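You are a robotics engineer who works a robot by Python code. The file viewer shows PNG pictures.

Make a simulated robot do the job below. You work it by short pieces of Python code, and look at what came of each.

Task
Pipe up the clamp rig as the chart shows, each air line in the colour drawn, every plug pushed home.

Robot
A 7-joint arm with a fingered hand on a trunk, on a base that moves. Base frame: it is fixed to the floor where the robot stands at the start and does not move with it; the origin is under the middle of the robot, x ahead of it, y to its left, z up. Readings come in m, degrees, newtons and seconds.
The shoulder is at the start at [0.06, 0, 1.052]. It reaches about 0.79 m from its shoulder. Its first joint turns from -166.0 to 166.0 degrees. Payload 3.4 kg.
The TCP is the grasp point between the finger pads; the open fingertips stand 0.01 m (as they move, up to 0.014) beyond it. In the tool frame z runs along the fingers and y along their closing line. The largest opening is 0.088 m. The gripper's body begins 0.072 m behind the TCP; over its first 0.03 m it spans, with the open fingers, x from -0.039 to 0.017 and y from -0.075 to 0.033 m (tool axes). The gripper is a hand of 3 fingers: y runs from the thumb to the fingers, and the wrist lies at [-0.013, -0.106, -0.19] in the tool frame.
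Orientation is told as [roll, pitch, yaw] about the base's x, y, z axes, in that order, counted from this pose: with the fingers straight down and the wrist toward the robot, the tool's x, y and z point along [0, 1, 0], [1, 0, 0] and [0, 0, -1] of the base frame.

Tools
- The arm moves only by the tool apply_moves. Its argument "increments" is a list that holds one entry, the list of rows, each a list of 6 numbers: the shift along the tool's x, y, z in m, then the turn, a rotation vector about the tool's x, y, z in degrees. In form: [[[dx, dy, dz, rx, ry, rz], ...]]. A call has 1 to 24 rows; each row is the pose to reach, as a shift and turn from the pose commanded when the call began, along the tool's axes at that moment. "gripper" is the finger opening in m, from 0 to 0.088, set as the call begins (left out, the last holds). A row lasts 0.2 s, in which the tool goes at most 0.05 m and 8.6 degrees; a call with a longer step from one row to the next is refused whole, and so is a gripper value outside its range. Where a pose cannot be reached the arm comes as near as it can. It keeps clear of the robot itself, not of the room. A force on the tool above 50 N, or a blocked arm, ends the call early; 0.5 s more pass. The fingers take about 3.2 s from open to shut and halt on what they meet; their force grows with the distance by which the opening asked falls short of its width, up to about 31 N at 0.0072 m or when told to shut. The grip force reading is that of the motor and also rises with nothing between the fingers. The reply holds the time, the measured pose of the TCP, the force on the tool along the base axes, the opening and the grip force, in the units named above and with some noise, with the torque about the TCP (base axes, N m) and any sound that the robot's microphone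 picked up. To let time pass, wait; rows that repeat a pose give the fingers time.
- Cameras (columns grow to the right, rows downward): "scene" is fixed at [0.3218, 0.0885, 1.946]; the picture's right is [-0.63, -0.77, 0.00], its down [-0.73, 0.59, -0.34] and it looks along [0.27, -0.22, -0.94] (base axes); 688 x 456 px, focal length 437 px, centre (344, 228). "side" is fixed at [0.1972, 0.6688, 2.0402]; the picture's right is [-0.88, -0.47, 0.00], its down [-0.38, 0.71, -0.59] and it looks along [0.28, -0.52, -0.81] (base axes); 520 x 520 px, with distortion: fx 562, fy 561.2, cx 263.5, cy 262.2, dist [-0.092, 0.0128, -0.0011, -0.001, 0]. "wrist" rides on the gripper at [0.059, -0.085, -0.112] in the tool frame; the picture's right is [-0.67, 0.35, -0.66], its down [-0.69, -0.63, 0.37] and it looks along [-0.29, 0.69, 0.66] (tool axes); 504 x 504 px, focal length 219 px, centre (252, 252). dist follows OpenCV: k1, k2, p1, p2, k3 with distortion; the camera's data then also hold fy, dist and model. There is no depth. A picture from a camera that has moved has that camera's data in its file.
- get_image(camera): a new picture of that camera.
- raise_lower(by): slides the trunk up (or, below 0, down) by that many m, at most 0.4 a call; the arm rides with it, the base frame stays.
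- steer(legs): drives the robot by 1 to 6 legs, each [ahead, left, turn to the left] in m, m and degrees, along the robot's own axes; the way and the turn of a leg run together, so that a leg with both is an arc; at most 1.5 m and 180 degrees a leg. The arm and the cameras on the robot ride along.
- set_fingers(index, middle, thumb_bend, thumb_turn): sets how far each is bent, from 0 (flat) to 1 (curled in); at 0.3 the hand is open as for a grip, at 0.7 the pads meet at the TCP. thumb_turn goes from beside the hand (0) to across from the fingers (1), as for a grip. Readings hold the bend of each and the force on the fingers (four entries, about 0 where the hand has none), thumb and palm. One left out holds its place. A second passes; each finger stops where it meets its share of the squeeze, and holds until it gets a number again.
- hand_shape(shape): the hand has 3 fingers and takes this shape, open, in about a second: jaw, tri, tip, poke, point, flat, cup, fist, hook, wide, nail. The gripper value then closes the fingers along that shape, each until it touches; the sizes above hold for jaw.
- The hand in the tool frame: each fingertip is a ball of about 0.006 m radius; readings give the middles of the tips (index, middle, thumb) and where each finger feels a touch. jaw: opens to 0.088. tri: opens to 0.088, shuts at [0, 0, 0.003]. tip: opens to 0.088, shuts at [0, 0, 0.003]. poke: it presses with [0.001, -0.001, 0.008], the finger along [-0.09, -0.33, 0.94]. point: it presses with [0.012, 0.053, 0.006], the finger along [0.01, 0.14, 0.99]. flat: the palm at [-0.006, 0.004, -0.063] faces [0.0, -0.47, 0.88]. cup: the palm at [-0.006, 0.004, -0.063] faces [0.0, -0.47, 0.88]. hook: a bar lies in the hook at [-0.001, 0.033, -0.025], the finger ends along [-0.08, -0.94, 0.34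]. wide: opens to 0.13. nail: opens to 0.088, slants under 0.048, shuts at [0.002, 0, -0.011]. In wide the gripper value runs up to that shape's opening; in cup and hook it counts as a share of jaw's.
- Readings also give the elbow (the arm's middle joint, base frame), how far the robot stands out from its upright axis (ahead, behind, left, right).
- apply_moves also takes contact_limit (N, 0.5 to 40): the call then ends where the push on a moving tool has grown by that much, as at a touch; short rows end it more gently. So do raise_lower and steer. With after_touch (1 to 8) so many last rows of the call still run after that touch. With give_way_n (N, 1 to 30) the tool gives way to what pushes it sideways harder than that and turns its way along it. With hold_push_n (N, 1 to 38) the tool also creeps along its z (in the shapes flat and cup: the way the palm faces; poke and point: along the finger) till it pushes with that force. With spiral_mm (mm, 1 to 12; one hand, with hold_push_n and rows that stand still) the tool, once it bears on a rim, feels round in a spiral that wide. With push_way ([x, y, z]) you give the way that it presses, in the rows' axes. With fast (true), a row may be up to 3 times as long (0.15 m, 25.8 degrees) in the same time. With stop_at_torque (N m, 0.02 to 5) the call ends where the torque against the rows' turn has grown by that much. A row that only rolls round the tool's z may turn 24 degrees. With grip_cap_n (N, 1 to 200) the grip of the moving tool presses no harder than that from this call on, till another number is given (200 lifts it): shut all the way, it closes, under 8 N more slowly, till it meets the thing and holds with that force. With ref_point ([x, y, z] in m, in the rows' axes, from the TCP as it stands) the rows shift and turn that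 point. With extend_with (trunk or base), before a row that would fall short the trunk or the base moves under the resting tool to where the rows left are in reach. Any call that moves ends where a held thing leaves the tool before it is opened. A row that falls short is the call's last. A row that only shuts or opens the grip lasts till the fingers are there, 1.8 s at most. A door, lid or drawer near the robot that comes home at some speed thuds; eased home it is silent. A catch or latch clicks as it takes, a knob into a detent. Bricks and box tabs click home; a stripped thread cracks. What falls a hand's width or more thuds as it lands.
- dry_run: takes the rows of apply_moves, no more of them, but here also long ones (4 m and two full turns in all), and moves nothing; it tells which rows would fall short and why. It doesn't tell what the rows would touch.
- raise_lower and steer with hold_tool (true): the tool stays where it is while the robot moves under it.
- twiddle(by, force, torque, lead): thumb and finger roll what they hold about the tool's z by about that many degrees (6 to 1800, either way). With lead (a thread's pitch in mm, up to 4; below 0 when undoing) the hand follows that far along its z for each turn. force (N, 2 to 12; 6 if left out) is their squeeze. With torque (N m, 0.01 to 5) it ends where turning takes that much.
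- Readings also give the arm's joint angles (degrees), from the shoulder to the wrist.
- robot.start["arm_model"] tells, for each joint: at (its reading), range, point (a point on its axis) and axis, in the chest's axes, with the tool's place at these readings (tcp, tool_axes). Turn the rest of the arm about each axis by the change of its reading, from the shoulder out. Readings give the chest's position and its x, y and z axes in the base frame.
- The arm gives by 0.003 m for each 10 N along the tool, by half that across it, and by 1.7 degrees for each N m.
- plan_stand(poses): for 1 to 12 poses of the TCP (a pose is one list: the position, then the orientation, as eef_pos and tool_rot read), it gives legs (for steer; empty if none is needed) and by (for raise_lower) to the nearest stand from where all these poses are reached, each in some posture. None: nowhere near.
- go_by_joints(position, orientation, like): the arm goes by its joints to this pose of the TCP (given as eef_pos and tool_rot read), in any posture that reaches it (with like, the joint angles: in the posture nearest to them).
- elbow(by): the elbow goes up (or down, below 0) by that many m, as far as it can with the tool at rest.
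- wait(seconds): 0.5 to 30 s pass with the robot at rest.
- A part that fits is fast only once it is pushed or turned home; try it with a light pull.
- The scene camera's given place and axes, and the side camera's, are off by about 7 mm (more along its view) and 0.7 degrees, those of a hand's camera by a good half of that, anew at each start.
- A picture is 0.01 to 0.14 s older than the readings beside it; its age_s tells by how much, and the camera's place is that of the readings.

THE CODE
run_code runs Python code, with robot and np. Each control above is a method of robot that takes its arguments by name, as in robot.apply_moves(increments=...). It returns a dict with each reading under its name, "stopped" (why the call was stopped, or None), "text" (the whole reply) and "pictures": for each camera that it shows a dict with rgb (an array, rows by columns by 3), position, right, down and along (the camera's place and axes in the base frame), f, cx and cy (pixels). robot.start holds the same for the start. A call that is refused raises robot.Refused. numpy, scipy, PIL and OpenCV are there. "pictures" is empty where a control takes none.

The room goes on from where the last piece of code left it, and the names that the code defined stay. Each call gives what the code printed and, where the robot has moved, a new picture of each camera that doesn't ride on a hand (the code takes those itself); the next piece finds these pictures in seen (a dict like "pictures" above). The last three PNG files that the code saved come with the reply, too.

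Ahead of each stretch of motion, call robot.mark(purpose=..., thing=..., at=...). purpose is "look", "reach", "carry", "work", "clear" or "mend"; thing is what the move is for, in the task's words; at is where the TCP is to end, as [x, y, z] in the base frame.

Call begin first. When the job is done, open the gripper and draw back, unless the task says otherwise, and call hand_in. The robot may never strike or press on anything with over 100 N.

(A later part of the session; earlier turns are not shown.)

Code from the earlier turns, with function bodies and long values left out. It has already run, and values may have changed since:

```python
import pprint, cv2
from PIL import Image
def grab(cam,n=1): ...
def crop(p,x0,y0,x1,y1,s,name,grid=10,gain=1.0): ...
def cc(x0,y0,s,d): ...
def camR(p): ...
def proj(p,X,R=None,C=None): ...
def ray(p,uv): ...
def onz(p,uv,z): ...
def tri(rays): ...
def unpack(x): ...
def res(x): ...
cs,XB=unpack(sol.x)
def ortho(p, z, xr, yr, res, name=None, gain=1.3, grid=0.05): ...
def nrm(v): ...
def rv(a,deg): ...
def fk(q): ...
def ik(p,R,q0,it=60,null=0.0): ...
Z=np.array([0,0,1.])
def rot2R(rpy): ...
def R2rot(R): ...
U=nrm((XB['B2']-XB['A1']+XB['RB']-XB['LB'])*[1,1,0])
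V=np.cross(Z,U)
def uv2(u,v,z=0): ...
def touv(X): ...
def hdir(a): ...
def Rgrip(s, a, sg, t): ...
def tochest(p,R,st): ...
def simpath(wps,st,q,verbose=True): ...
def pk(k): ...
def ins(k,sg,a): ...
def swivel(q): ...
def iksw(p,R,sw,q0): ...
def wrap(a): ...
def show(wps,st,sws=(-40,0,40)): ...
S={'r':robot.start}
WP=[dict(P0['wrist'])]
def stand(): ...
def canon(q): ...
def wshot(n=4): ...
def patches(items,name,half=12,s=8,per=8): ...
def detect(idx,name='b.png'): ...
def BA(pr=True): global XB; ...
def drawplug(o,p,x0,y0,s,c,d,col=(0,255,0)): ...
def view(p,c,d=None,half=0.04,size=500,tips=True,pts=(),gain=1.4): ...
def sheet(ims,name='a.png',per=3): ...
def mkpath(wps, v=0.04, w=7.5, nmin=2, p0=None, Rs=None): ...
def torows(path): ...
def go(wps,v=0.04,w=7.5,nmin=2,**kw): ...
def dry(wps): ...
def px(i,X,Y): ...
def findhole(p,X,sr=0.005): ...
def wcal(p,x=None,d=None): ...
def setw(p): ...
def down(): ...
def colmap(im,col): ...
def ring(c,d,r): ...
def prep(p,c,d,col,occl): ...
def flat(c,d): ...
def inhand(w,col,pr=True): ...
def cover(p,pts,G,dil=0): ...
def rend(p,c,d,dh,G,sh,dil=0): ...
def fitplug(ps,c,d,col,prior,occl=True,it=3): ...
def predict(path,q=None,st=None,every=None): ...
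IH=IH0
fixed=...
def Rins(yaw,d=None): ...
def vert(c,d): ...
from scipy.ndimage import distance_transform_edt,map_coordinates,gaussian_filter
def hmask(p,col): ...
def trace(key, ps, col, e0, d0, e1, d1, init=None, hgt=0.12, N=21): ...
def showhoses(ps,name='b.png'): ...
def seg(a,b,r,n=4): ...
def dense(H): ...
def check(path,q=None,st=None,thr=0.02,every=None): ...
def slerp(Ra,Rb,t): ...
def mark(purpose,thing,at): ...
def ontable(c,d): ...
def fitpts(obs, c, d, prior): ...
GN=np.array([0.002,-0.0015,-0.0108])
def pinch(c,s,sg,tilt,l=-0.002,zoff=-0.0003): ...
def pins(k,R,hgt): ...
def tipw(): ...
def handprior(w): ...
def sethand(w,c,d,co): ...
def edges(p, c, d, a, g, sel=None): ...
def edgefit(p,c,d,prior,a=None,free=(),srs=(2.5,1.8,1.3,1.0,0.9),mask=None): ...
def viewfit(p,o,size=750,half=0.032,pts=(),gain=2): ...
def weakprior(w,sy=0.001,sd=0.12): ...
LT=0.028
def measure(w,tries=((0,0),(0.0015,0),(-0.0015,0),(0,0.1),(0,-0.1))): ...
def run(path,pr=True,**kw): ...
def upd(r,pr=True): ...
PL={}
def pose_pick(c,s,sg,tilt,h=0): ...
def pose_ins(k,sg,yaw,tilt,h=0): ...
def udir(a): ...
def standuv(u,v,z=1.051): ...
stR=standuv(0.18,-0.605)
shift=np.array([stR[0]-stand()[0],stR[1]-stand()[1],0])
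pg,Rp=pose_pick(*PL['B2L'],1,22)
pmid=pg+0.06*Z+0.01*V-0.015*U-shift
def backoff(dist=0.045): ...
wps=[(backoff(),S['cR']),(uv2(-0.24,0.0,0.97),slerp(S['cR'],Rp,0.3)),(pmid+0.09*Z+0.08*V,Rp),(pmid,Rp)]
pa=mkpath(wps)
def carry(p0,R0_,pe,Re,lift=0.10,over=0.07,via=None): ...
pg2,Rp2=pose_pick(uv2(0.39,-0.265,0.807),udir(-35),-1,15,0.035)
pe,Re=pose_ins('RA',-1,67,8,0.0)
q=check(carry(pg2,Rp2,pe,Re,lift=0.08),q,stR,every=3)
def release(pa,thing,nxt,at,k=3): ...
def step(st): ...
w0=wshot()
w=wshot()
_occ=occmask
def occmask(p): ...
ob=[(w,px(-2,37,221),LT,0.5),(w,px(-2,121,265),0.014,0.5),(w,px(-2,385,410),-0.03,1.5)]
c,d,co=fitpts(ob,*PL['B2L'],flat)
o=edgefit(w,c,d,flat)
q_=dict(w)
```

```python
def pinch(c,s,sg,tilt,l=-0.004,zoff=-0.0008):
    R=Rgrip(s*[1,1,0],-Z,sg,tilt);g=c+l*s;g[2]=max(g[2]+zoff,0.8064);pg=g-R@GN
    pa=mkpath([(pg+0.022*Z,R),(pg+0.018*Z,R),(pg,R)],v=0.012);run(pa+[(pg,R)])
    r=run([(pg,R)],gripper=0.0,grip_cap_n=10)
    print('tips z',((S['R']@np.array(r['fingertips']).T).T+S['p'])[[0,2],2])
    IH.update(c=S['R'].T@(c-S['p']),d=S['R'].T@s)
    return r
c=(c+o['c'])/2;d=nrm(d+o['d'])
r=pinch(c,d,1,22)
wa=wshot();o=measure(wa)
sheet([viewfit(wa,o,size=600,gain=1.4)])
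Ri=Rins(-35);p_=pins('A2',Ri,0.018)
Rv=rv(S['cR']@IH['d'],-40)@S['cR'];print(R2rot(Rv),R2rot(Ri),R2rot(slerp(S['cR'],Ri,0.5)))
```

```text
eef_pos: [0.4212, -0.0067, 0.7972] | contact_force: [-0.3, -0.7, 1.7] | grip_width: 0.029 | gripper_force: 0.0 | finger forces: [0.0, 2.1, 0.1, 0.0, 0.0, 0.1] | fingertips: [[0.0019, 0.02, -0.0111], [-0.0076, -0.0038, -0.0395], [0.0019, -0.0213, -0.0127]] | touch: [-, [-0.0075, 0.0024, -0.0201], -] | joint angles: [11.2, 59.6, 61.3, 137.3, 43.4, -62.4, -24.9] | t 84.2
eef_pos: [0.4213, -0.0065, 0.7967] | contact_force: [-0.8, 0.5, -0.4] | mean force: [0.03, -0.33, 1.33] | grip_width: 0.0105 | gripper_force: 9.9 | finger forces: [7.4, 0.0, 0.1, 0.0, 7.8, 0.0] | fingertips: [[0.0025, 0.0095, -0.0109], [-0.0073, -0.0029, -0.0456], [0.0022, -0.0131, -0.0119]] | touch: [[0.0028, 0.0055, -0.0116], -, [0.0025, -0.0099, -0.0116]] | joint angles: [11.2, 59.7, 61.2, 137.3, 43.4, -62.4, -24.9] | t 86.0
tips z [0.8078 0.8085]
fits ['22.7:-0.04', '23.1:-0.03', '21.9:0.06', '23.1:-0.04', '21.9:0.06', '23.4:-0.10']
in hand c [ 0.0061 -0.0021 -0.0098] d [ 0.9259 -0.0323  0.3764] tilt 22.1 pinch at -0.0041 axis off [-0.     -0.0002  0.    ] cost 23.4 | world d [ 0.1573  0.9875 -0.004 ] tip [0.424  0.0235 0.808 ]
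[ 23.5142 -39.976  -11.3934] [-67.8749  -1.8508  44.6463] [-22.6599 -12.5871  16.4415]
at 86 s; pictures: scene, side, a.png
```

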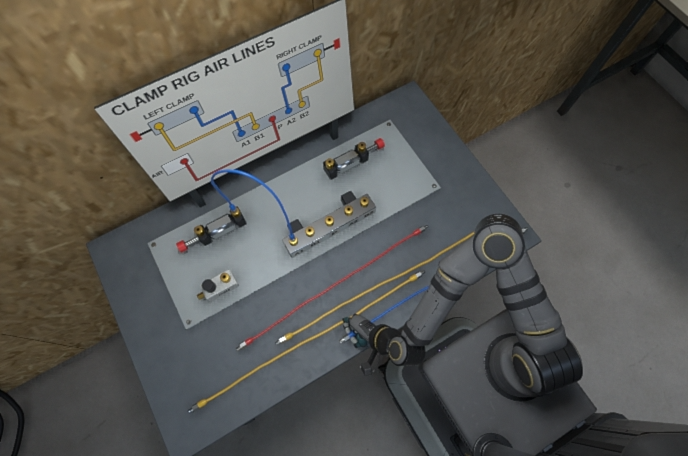

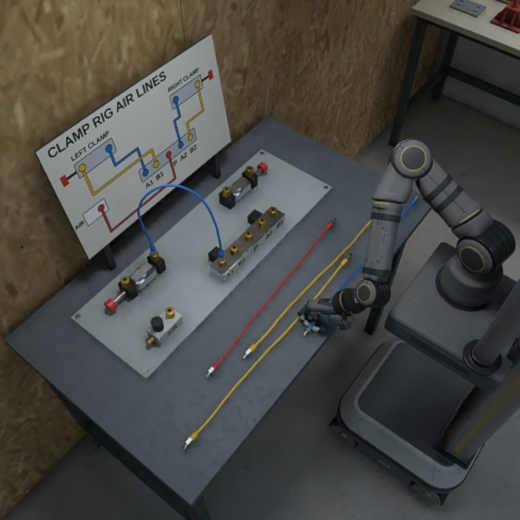

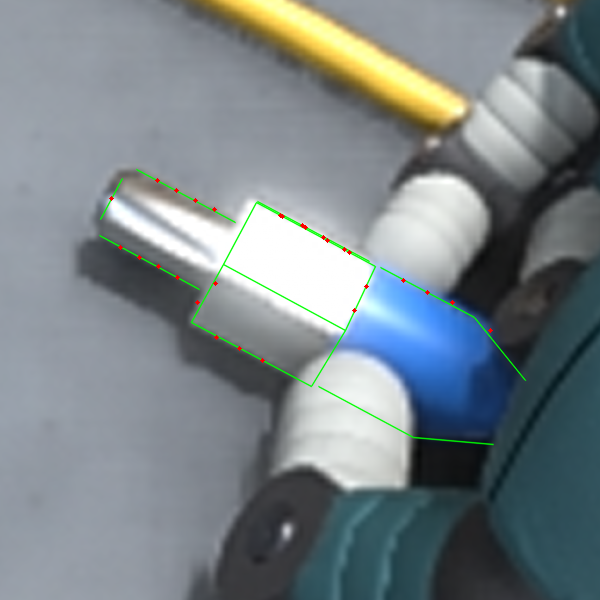

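```python
def twist(R,deg): return rv(R@IH['d'],deg)@R
via=[(uv2(-0.085,-0.2,0.92),twist(slerp(S['cR'],Ri,0.65),-14))]
pa=[(S['cp']+0.001*Z,S['cR']),(S['cp']+0.005*Z,S['cR'])]+mkpath([(S['cp']+0.08*Z+0.015*V,twist(slerp(S['cR'],Ri,0.08),-10))]+via+[(p_+0.03*Z-0.04*V-0.03*U,Ri),(p_,Ri)],v=0.035,w=6.8,p0=S['cp']+0.005*Z)
q=check(pa,every=4)
mark('carry','second blue plug to port A2',p_)
r=run(pa,gripper=0.0,grip_cap_n=200)
F=fixed();wc=wshot();o=measure(wc);print(tipw()-XB['A2'])
detect([len(WP)-1])
sheet([viewfit(wc,o,pts=[XB['A2']],half=0.05,gain=1.5),cv2.resize(wc['rgb'],(750,750))])
```

```text
row 3 [ 12.  52.  66. 139.  49. -65. -30.] elbow z 1.20 sw -48
 row 7 [  9.  39.  69. 138.  56. -66. -52.] elbow z 1.25 sw -36
 row 11 [  5.  34.  63. 135.  53. -66. -74.] elbow z 1.26 sw -30
 row 15 [  7.  31.  52. 130.  44. -60. -97.] elbow z 1.26 sw -24
 row 19 [  10.   39.   39.  116.   29.  -53. -111.] elbow z 1.24 sw -23
 row 21 [  11.   43.   36.  112.   24.  -51. -111.] elbow z 1.22 sw -24
 err 0.000 margin 8 maxdq 6 | table/thumb -4@0; table/index -4@0; table/middle 10@0
eef_pos: [0.6796, -0.2195, 0.9157] | contact_force: [-0.7, 0.2, -0.7] | grip_width: 0.0063 | gripper_force: 31.5 | finger forces: [26.5, 0.0, 0.0, 0.1, 27.5, 0.0] | fingertips: [[0.0039, 0.0075, -0.0113], [-0.0077, -0.0009, -0.0495], [0.002, -0.0121, -0.0118]] | touch: [[0.003, 0.0063, -0.0101], -, [0.0022, -0.0076, -0.0106]] | joint angles: [10.2, 43.0, 35.8, 111.2, 24.9, -50.9, -110.9] | t 90.9
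fits ['20.7:-0.17', '20.8:-0.14', '20.8:-0.16', '20.9:-0.14', '19.7:-0.10', '20.8:-0.14']
in hand c [ 0.0074 -0.0029 -0.0121] d [ 0.9511 -0.0178  0.3085] tilt 18.0 pinch at -0.0041 axis off [ 0.0006 -0.0006 -0.0018] cost 20.9 | world d [-0.0446  0.0571 -0.9974] tip [ 0.6665 -0.21    0.8854]
[-0.0046  0.0056  0.0174]
at 91 s; pictures: scene, side, b.png, a.png
```

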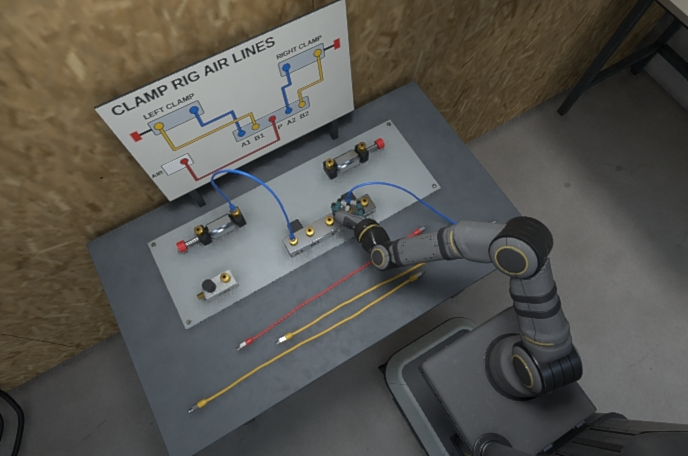

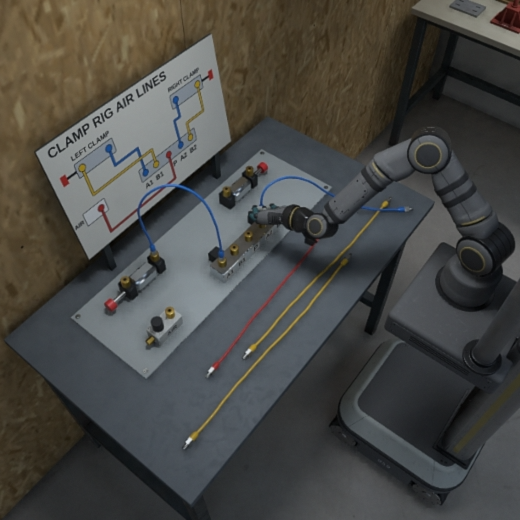

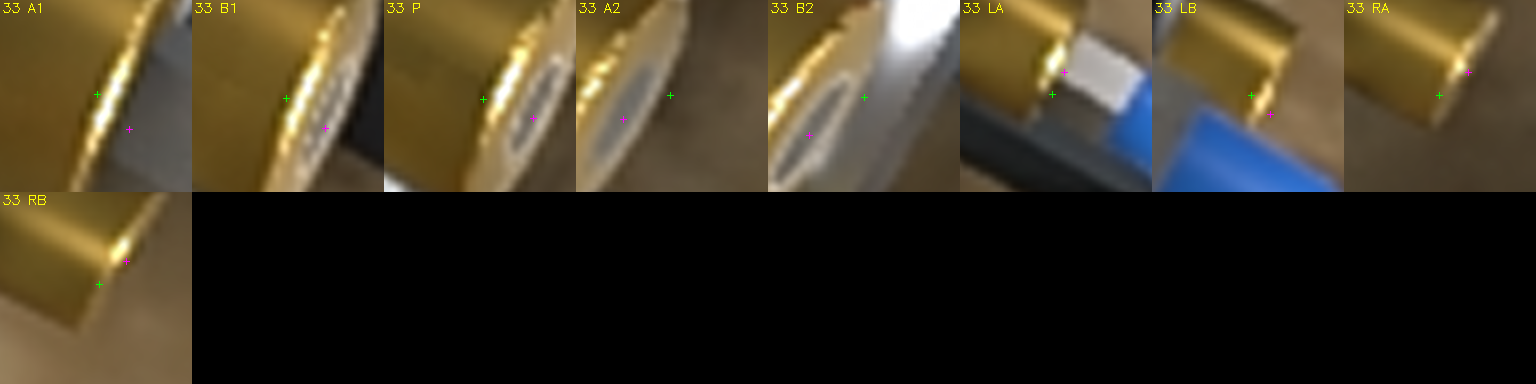

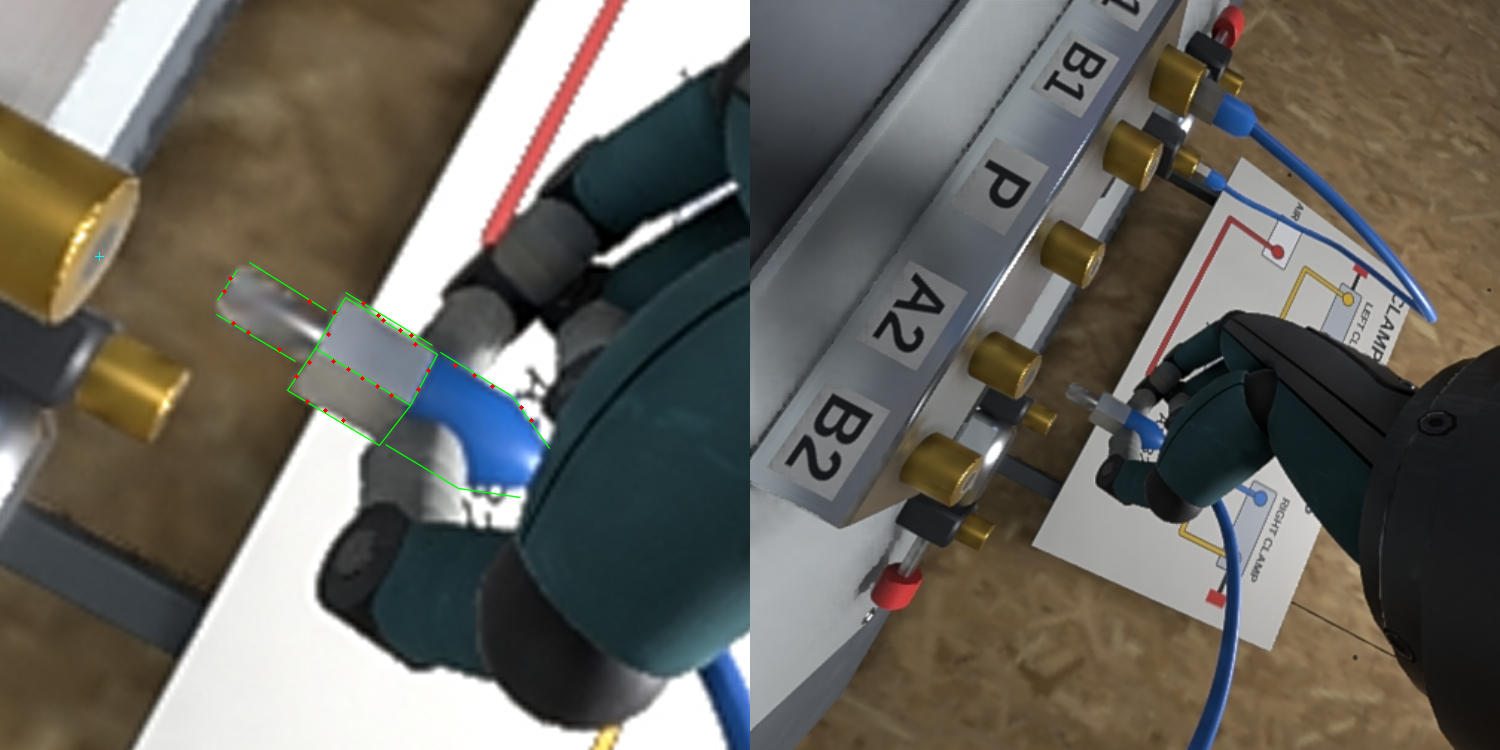

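```python
def weakprior(w,sy=0.0007,sd=0.06):
    t=w['tips'];mid=(t[0]+t[2])/2;ax=nrm(t[0]-t[2])+0.5*np.array([0.04,1,0.04])
    tc=S['r'].get('touch')
    if isinstance(tc,str): tc=eval(tc.replace(' -,',' None,').replace('[-,','[None,').replace(' -]',' None]'))
    if tc and isinstance(tc[0],list) and isinstance(tc[2],list):
        a,b=np.array(tc[0]),np.array(tc[2]);ax=ax+0.7*nrm(a-b);mid[1]=0.6*mid[1]+0.2*(a[1]+b[1])
    ax=nrm(ax)
    def prior(c,d):
        ct=w['tR'].T@(c-w['tp']);dt=w['tR'].T@d;q=ct+dt*((mid-ct)@dt)-mid
        return [q@ax/sy,dt@ax/sd]
    return prior
def aim(k,yaw,thing,mintilt=-0.03,h=0.0035):
    dd=IH['d'].copy();dd[2]=max(dd[2],mintilt);dd[1]=np.clip(dd[1]*0.7,-0.07,0.07)
    R=Rins(yaw,dd);p=pins(k,R,h);check(mkpath([(p-0.024*Z,R)]),thr=0.012)
    mark('work',thing,p-0.018*Z)
    go([(p+0.005*Z,R),(p,R)],v=0.008,w=5)
    w=wshot();o=measure(w);print('tip error',tipw()-XB[k]);return w,o
def enter(k,gain=0.7,extra=0):
    e=tipw()-XB[k];err=-gain*e*[1,1,0]+extra;n=int(np.ceil((e[2]+0.0055)/0.0009))
    run([(S['cp']+err-0.0009*i*Z,S['cR']) for i in range(1,n+1)],contact_limit=2.5)
    w=wshot();o=measure(w);print('tip error',tipw()-XB[k]);return w,o
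o=measure(wc)
w1,o1=aim('A2',-35,'second blue plug into port A2');ims=[viewfit(w1,o1,pts=[XB['A2']],gain=1.6)]
if np.linalg.norm((tipw()-XB['A2'])[:2])<0.003:
    w2,o2=enter('A2');ims.append(viewfit(w2,o2,pts=[XB['A2']],gain=1.6))
sheet(ims)
```

```text
fits ['20.9:-0.17', '20.5:-0.16', '20.5:-0.16', '20.9:-0.16', '19.0:-0.09', '20.4:-0.17']
in hand c [ 0.0071 -0.0022 -0.0112] d [ 0.9559 -0.031   0.2921] tilt 17.0 pinch at -0.0041 axis off [ 0.0003  0.0002 -0.0008] cost 20.9 | world d [-0.066   0.0599 -0.996 ] tip [ 0.6671 -0.21    0.8854]
 row 2 [   7.   52.   32.  109.   18.  -60. -110.] elbow z 1.19 sw -26
 err 0.000 margin 36 maxdq 5 | pP/index 5@2; pA2/thumb 5@2; pA2/index 5@2; pB2/thumb 9@2
eef_pos: [0.6821, -0.2227, 0.9018] | contact_force: [0.0, 1.1, -0.7] | grip_width: 0.0064 | gripper_force: 30.6 | finger forces: [27.0, 0.1, 0.0, 0.0, 27.9, 0.0] | fingertips: [[0.0034, 0.008, -0.0095], [-0.0077, -0.0009, -0.0495], [0.003, -0.0121, -0.012]] | touch: [[0.0028, 0.0058, -0.01], -, [0.0029, -0.0073, -0.0117]] | joint angles: [8.0, 47.2, 33.2, 110.4, 20.2, -57.1, -110.9] | t 92.0
fits ['21.0:-0.12', '20.9:-0.13', '20.5:-0.09', '21.5:-0.09', '20.9:-0.13', '20.8:-0.12']
in hand c [ 0.0072 -0.0018 -0.0106] d [0.942  0.0329 0.3339] tilt 19.5 pinch at -0.0038 axis off [ 0.0004  0.0001 -0.0012] cost 21.5 | world d [ 0.0666  0.0095 -0.9977] tip [ 0.674  -0.215   0.8701]
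tip error [0.0029 0.0006 0.0021]
eef_pos: [0.6801, -0.224, 0.899] | contact_force: [0.2, -0.2, 2.4] | grip_width: 0.0064 | gripper_force: 31.0 | finger forces: [26.9, 0.0, 0.0, 0.0, 28.3, 0.1] | fingertips: [[0.0034, 0.008, -0.0095], [-0.0077, -0.0009, -0.0495], [0.003, -0.0121, -0.012]] | touch: [[0.0026, 0.0062, -0.0096], -, [0.0033, -0.0071, -0.0106]] | joint angles: [7.9, 47.6, 32.9, 110.5, 19.7, -57.5, -110.5] | stopped in row 7: the force on the tool changed by as much as was asked; the commanded pose now lies on the row's line, as far along as the tool got | t 94.1
fits ['19.0:-0.06', '19.0:-0.06', '18.4:-0.21', '19.3:-0.06', '16.1:-0.06', '20.3:-0.11']
in hand c [ 0.0074 -0.002  -0.0108] d [0.9448 0.0063 0.3275] tilt 19.1 pinch at -0.0040 axis off [ 0.0005  0.     -0.0013] cost 20.3 | world d [ 0.0454 -0.0044 -0.999 ] tip [ 0.6712 -0.2167  0.8671]
tip error [ 0.0001 -0.0011 -0.001 ]
at 94 s; pictures: scene, side, a.png
```

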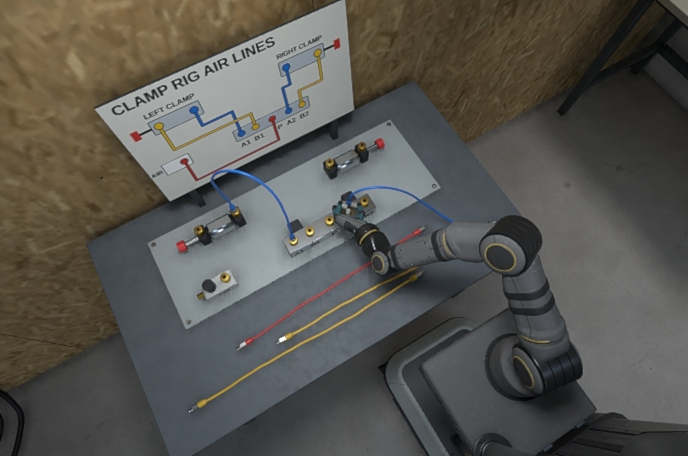

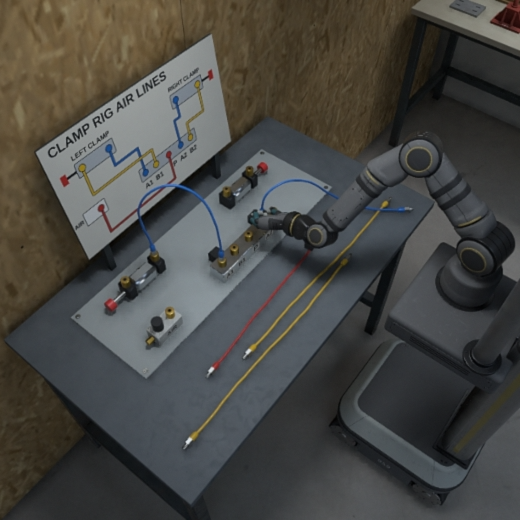

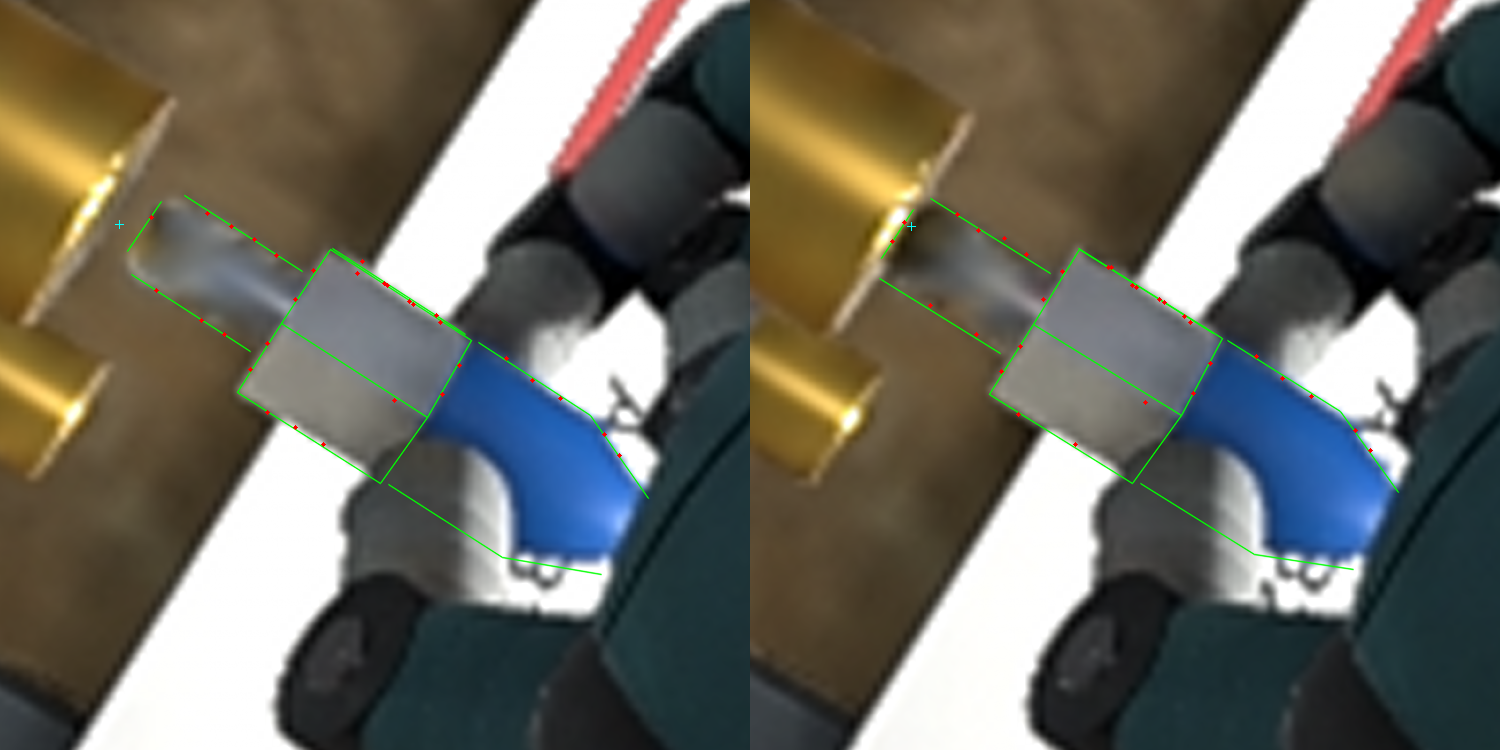

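```python
def nudge(k,dx,lift=0.001,n=8):
    dx=np.array(dx);p=S['cp']
    run([(p+lift*Z+0.5*dx,S['cR']),(p+lift*Z+dx,S['cR'])]+[(p+dx+(lift-0.0009*i)*Z,S['cR']) for i in range(1,n+1)],contact_limit=3.0)
    w=wshot();o=measure(w);print('tip error',tipw()-XB[k]);return w,o
w2,o2=nudge('A2',[0.0018,0.0012,0])
sheet([viewfit(w2,o2,pts=[XB['A2']],gain=1.6,size=600)])
```

```text
eef_pos: [0.6822, -0.2219, 0.8997] | contact_force: [0.2, -0.4, 1.3] | grip_width: 0.0065 | gripper_force: 31.0 | finger forces: [27.2, 0.0, 0.0, 0.0, 28.1, 0.0] | fingertips: [[0.0035, 0.0087, -0.0104], [-0.0077, -0.0009, -0.0495], [0.003, -0.0121, -0.012]] | touch: [[0.0013, 0.0055, -0.0103], -, [0.0024, -0.0082, -0.0105]] | joint angles: [7.6, 47.8, 32.7, 109.9, 19.9, -57.3, -110.6] | stopped in row 7: the force on the tool changed by as much as was asked; the commanded pose now lies on the row's line, as far along as the tool got | t 96.0
fits ['19.7:-0.12', '19.5:-0.12', '19.9:-0.24', '18.9:-0.08', '19.0:-0.08', '19.5:-0.12']
in hand c [ 0.0083 -0.0023 -0.0107] d [ 0.975  -0.0551  0.2151] tilt 12.4 pinch at -0.0051 axis off [ 0.0001 -0.0003 -0.0006] cost 19.9 | world d [-0.0803  0.0343 -0.9962] tip [ 0.6694 -0.2135  0.867 ]
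tip error [-0.0017  0.002  -0.0011]
at 96 s; pictures: scene, side, a.png
```

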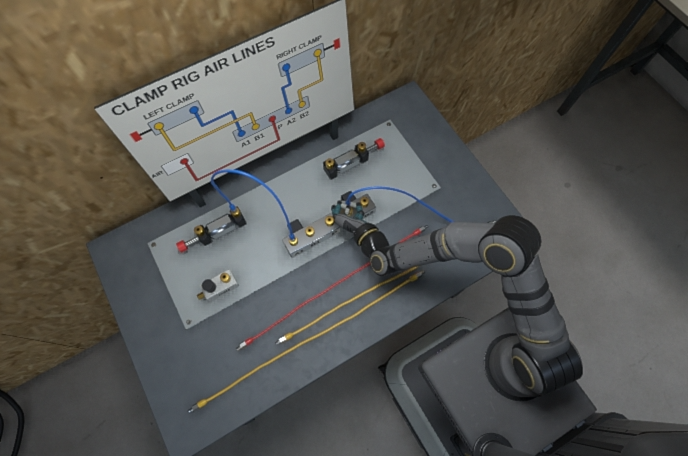

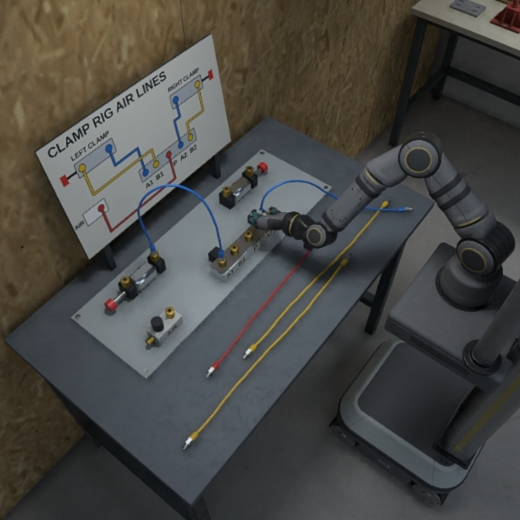

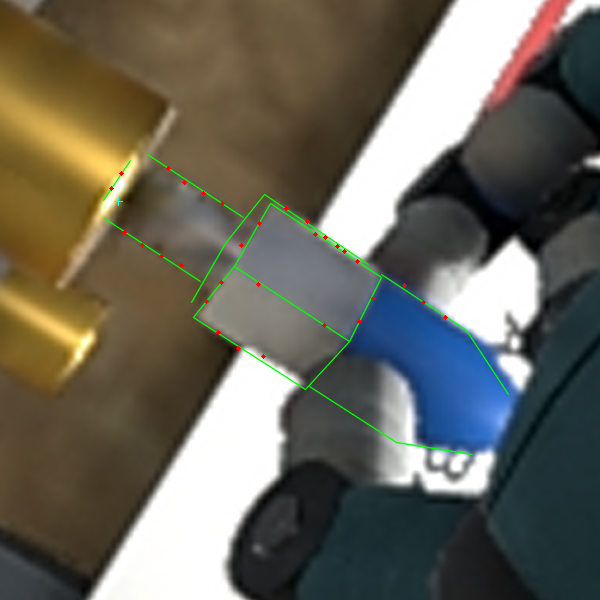

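```python
F=fixed(10);w3=wshot(12);o=o2
sheet([view(p,XB['A2']+0.015*Z,None,half=0.04,size=750,tips=False,pts=[XB['A2'],XB['A2']+0.028*Z,XB['A2']+0.0485*Z],gain=1.8) for p in F]+[view(w3,XB['A2']+0.012*Z,None,half=0.022,size=750,tips=False,gain=2.2),view(WP[33],WP[33]['tp']+WP[33]['tR']@[0.022,-0.002,-0.006],None,half=0.022,size=750,tips=False,gain=2.2)],per=2)
```

```text
at 96 s; pictures: a.png
```

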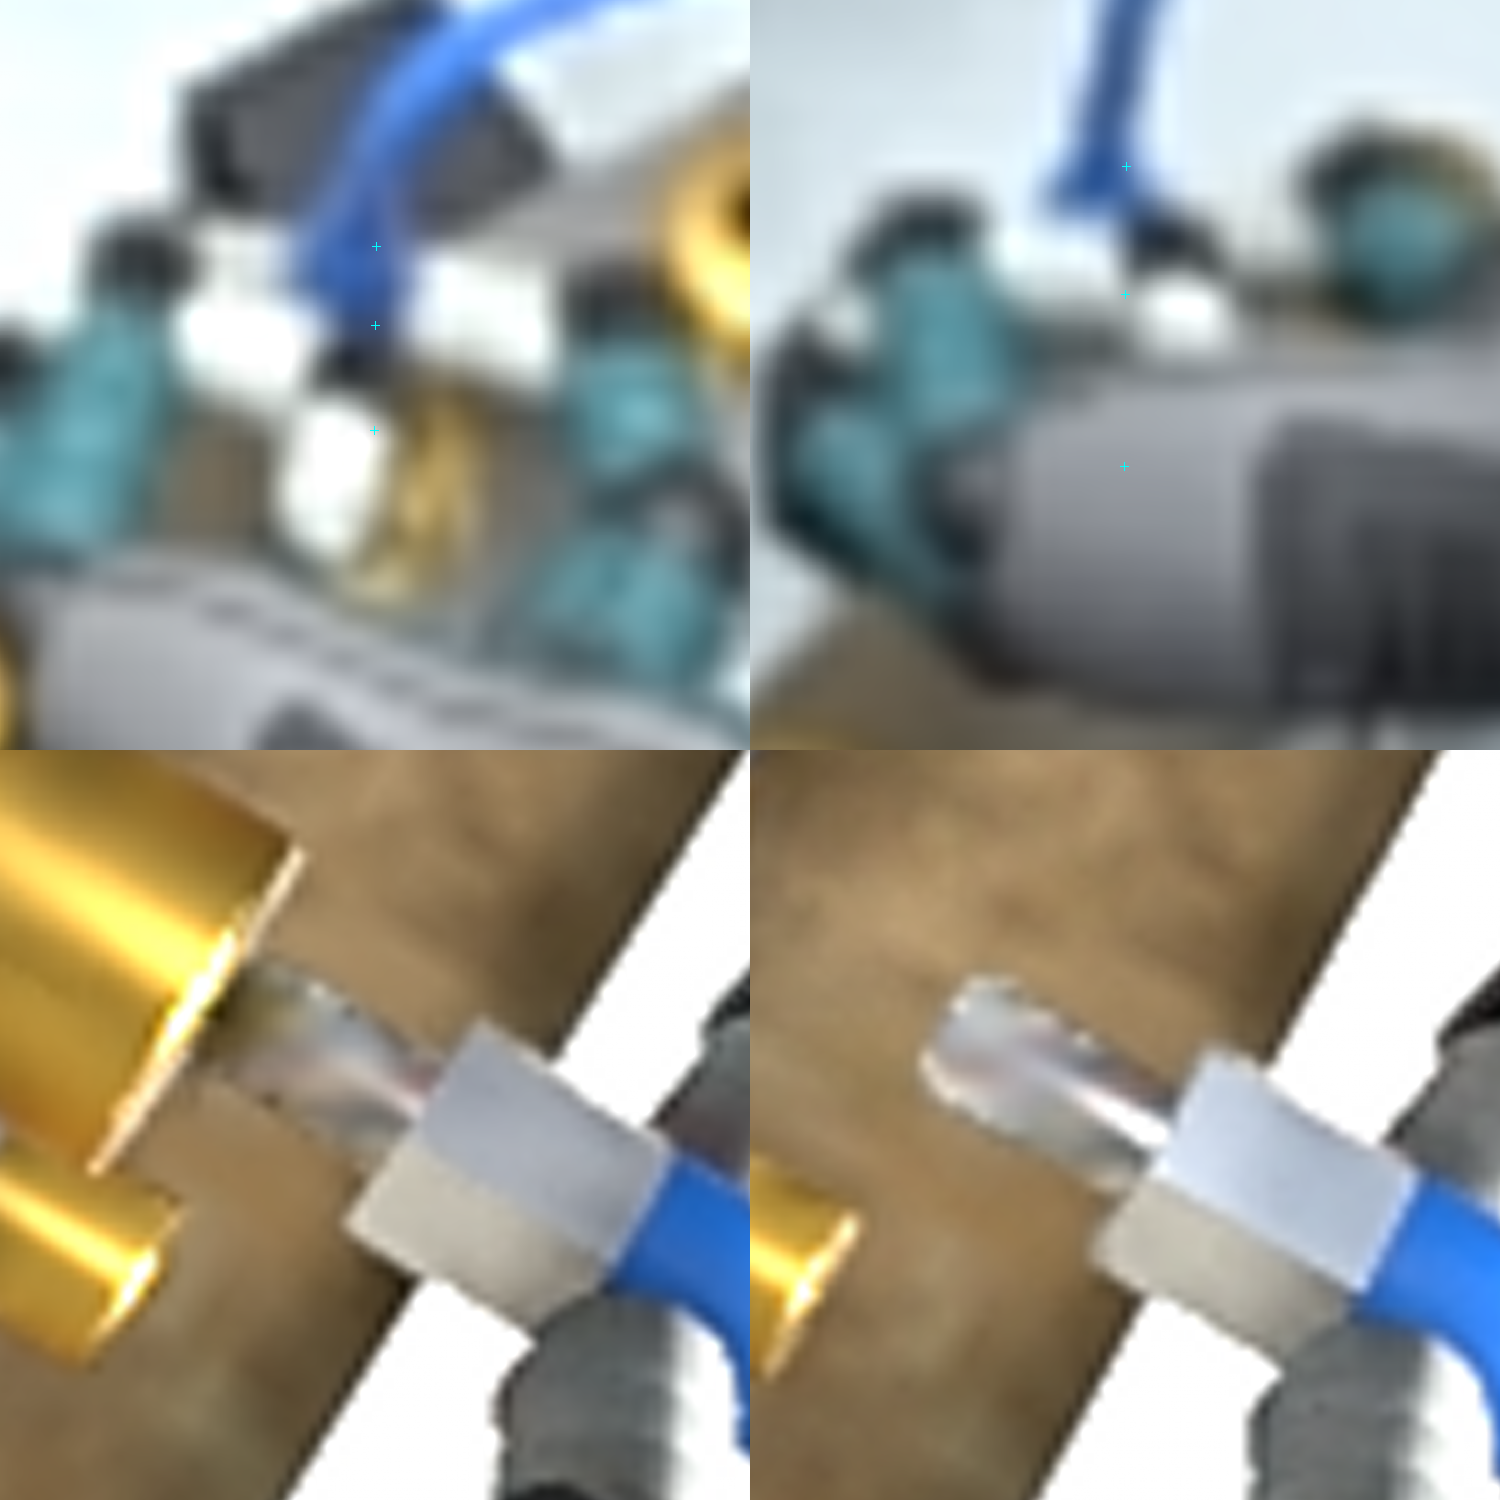

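```python
RP=0.011
def portfit(p,keys,pr=True):
    # shift of the camera that best fits the ports' silhouette sides
    im=np.sqrt(p['f32'].astype(float)+4)*16;M=[]
    for k in keys:
        vd=XB[k]-p['C'];dist=np.linalg.norm(vd[:2]);vd=nrm(vd*[1,1,0]);n=np.cross(Z,vd);e=[]
        for s in (1,-1):
            off=np.arange(-0.004,0.00401,0.00005);zs=np.linspace(-0.016,-0.002,15)
            X=XB[k]+s*n*(RP+off)[:,None,None]+zs[None,:,None]*Z;uv=proj(p,X.reshape(-1,3))-0.5
            pr_=np.stack([map_coordinates(im[...,c],[uv[:,1],uv[:,0]],order=1).reshape(len(off),-1) for c in range(3)],2)
            gr=gaussian_filter(np.median(np.linalg.norm(pr_[12:]-pr_[:-12],axis=2),1),3);e.append(off[6:-6][gr.argmax()])
        M.append((n,(e[0]-e[1])/2,dist));
        if pr: print(k,'dist %.3f lateral %.4f radius %.4f'%(dist,(e[0]-e[1])/2,RP+(e[0]+e[1])/2))
    A=np.array([[m[0][0],m[0][1],m[2]] for m in M]+[[0,0,0.1]]);b=np.array([m[1] for m in M]+[0]);x=np.linalg.lstsq(A,b,rcond=None)[0]
    print('ports appear shifted by',x[:2],'yaw',np.degrees(x[2]),'res',(A@x-b)*1000);return x
portfit(w3,['B1','P','A2','B2','RA','RB']);portfit(WP[35],['B1','P','A2','B2','RA','RB'],False);portfit(WP[34],['B1','P','A2','B2','RA','RB'],False);portfit(WP[33],['B1','P','A2','B2','RA','RB'],False)
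for i in (23,25,26): portfit(WP[i],['LA','LB'])
IH.update(c=np.array([0.0073,-0.002,-0.0107]),d=nrm([0.945,0.02,0.32]));o=measure(w3);print(tipw()-XB['A2'],o['c']-XB['A2'])
```

```text
B1 dist 0.190 lateral 0.0008 radius 0.0115
P dist 0.157 lateral -0.0017 radius 0.0090
A2 dist 0.144 lateral 0.0003 radius 0.0116
B2 dist 0.151 lateral -0.0001 radius 0.0115
RA dist 0.294 lateral 0.0003 radius 0.0113
RB dist 0.320 lateral -0.0004 radius 0.0113
ports appear shifted by [-0.0002 -0.0004] yaw 0.07752359659710185 res [-0.8487  1.5548 -0.5736 -0.2056 -0.3565  0.3788  0.1353]
ports appear shifted by [ 0.0005 -0.0002] yaw -0.24860875836714247 res [ 0.6813 -0.8357 -0.0267  0.2606 -0.0394  0.0678 -0.4339]
ports appear shifted by [-0.0009  0.    ] yaw -0.06511926691637308 res [ 0.0171 -0.1039  0.1171 -0.1322  0.0766  0.0159 -0.1137]
ports appear shifted by [-0.0011  0.0005] yaw 0.016164752556734628 res [-0.1051  0.0071  0.0596 -0.0782  0.2214 -0.1432  0.0282]
LA dist 0.143 lateral -0.0008 radius 0.0113
LB dist 0.170 lateral 0.0002 radius 0.0114
ports appear shifted by [-0.0016 -0.0004] yaw -4.540923813959817e-19 res [ 0. -0. -0.]
LA dist 0.151 lateral 0.0005 radius 0.0115
LB dist 0.184 lateral 0.0022 radius 0.0114
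ports appear shifted by [-0.003   0.0011] yaw -1.0583000695347349e-17 res [-0. -0. -0.]
LA dist 0.147 lateral -0.0001 radius 0.0111
LB dist 0.181 lateral 0.0004 radius 0.0113
ports appear shifted by [-0.0009  0.    ] yaw 6.931307974123275e-19 res [0. 0. 0.]
fits ['19.9:-0.12', '19.6:-0.12', '19.8:-0.23', '16.0:-0.08', '19.0:-0.08', '19.8:-0.12']
in hand c [ 0.0075 -0.0022 -0.0109] d [0.9501 0.0072 0.3117] tilt 18.2 pinch at -0.0041 axis off [ 0.0003 -0.0006 -0.001 ] cost 19.9 | world d [ 0.0343  0.008  -0.9994] tip [ 0.6727 -0.2143  0.8677]
[ 0.0016  0.0013 -0.0003] [0.0007 0.001  0.0276]
at 96 s; pictures: none, as the robot has not moved
```

```python
mark('mend','second blue plug into port A2',S['cp']-0.014*Z)
w2,o2=nudge('A2',[-0.0033,-0.0008,0],lift=0.0012)
sheet([viewfit(w2,o2,pts=[XB['A2']],gain=1.6,size=600)])
```

```text
eef_pos: [0.6791, -0.2239, 0.8951] | contact_force: [-0.4, 0.6, -0.5] | grip_width: 0.0067 | gripper_force: 31.2 | finger forces: [27.5, 0.0, 0.0, 0.1, 28.3, 0.0] | fingertips: [[0.0035, 0.0087, -0.0104], [-0.0077, -0.0009, -0.0495], [0.002, -0.0119, -0.0117]] | touch: [[0.0033, 0.0057, -0.0097], -, [0.0028, -0.0089, -0.0108]] | joint angles: [7.4, 48.1, 32.3, 110.4, 19.4, -57.9, -110.0] | stopped in row 10: the force on the tool changed by as much as was asked; the commanded pose now lies on the row's line, as far along as the tool got | t 98.6
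fits ['21.0:-0.11', '20.0:-0.16', '21.2:-0.11', '12.8:-0.22', '19.9:-0.15', '20.5:-0.11']
in hand c [ 0.0068 -0.002  -0.0107] d [0.9476 0.0167 0.3189] tilt 18.6 pinch at -0.0039 axis off [ 0.0003 -0.0004 -0.0009] cost 21.2 | world d [ 0.0451  0.0106 -0.9989] tip [ 0.6704 -0.2163  0.8638]
tip error [-0.0007 -0.0008 -0.0043]
at 99 s; pictures: scene, side, a.png
```

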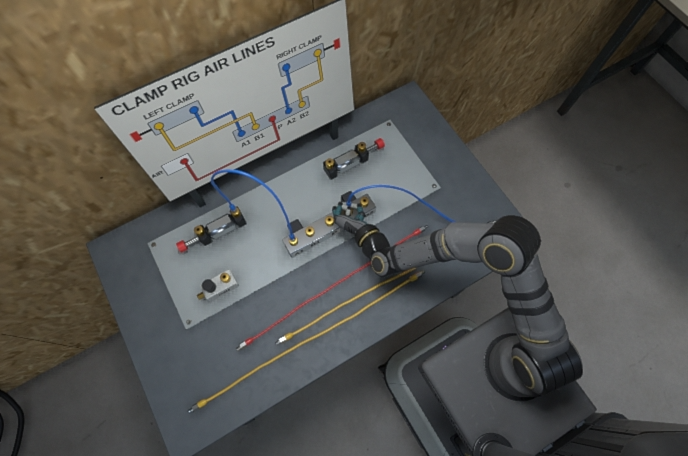

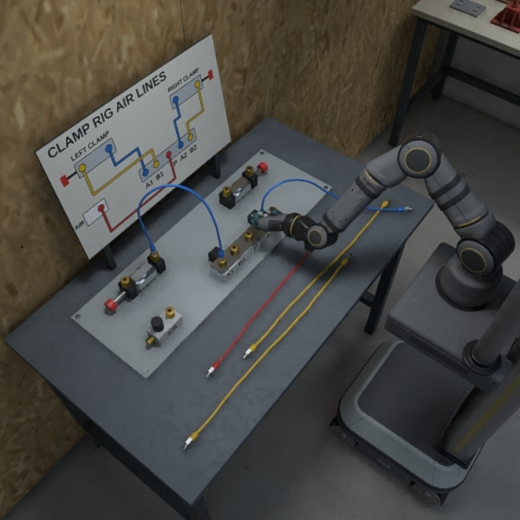

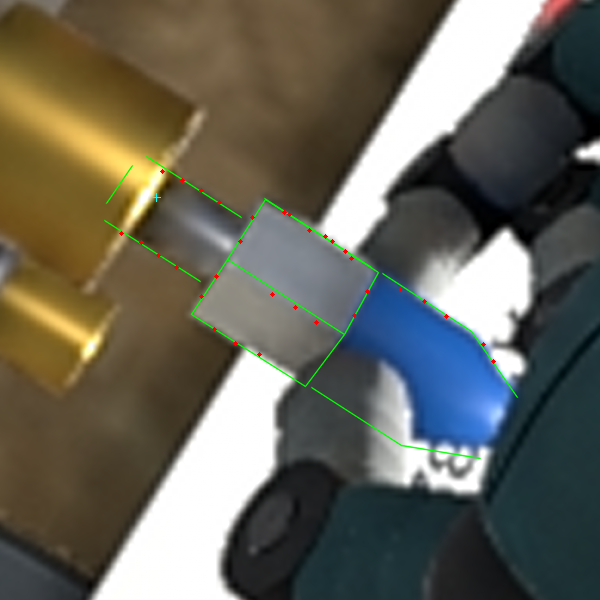

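```python
def press(k,dist=None,dx=(0,0,0),lim=27):
    if dist is None: dist=0.014+(tipw()-XB[k])[2]+0.0145
    n=int(np.ceil(dist/0.002));dx=np.array(dx)
    r=run([(S['cp']+dx*min(1,i/3)-dist*i/n*Z,S['cR']) for i in range(1,n+1)],contact_limit=lim)
    return 'snap' in r['text']
def pull():
    p=S['cp']+(S['r']['contact_force'][2]+5)/2000*Z
    return run(mkpath([(p,S['cR'])],v=0.007)+[(p,S['cR'])]*2)
ok=press('A2');w1=wshot();ims=[view(w1,XB['A2']+0.01*Z,None,half=0.032,size=500,tips=False,gain=1.6)]
if ok:
    pull();w2=wshot();ims.append(view(w2,XB['A2']+0.01*Z,None,half=0.032,size=500,tips=False,gain=1.6))
sheet(ims);F=fixed(6)
Image.fromarray(np.hstack([ortho(p,0.807,(0.28,0.48),(-0.6,-0.4),0.00027,grid=0.02,gain=1.7) for p in F])).save('b.png')
```

```text
eef_pos: [0.6807, -0.2231, 0.8765] | contact_force: [2.3, 1.1, 12.5] | grip_width: 0.0067 | gripper_force: 31.4 | finger forces: [28.6, 0.0, 0.0, 0.1, 26.8, 0.0] | fingertips: [[0.0035, 0.0087, -0.0104], [-0.0077, -0.0009, -0.0495], [0.0008, -0.0113, -0.0133]] | touch: [[0.0022, 0.0055, -0.0104], -, [0.0008, -0.0082, -0.0119]] | joint angles: [6.2, 51.7, 30.8, 108.9, 17.3, -60.3, -108.9] | heard: snap | t 101.6
eef_pos: [0.6794, -0.2234, 0.8787] | contact_force: [3.2, -1.0, -2.8] | mean force: [2.83, -0.86, -3.19] | grip_width: 0.0069 | gripper_force: 31.0 | finger forces: [28.5, 0.0, 0.1, 0.0, 26.6, 0.0] | fingertips: [[0.0035, 0.0087, -0.0104], [-0.0077, -0.0009, -0.0495], [0.0031, -0.0117, -0.0121]] | touch: [[0.0029, 0.0047, -0.0111], -, [0.0027, -0.0092, -0.0121]] | joint angles: [6.2, 50.7, 30.8, 109.5, 18.1, -59.7, -109.2] | t 102.8
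at 103 s; pictures: scene, side, a.png, b.png
```

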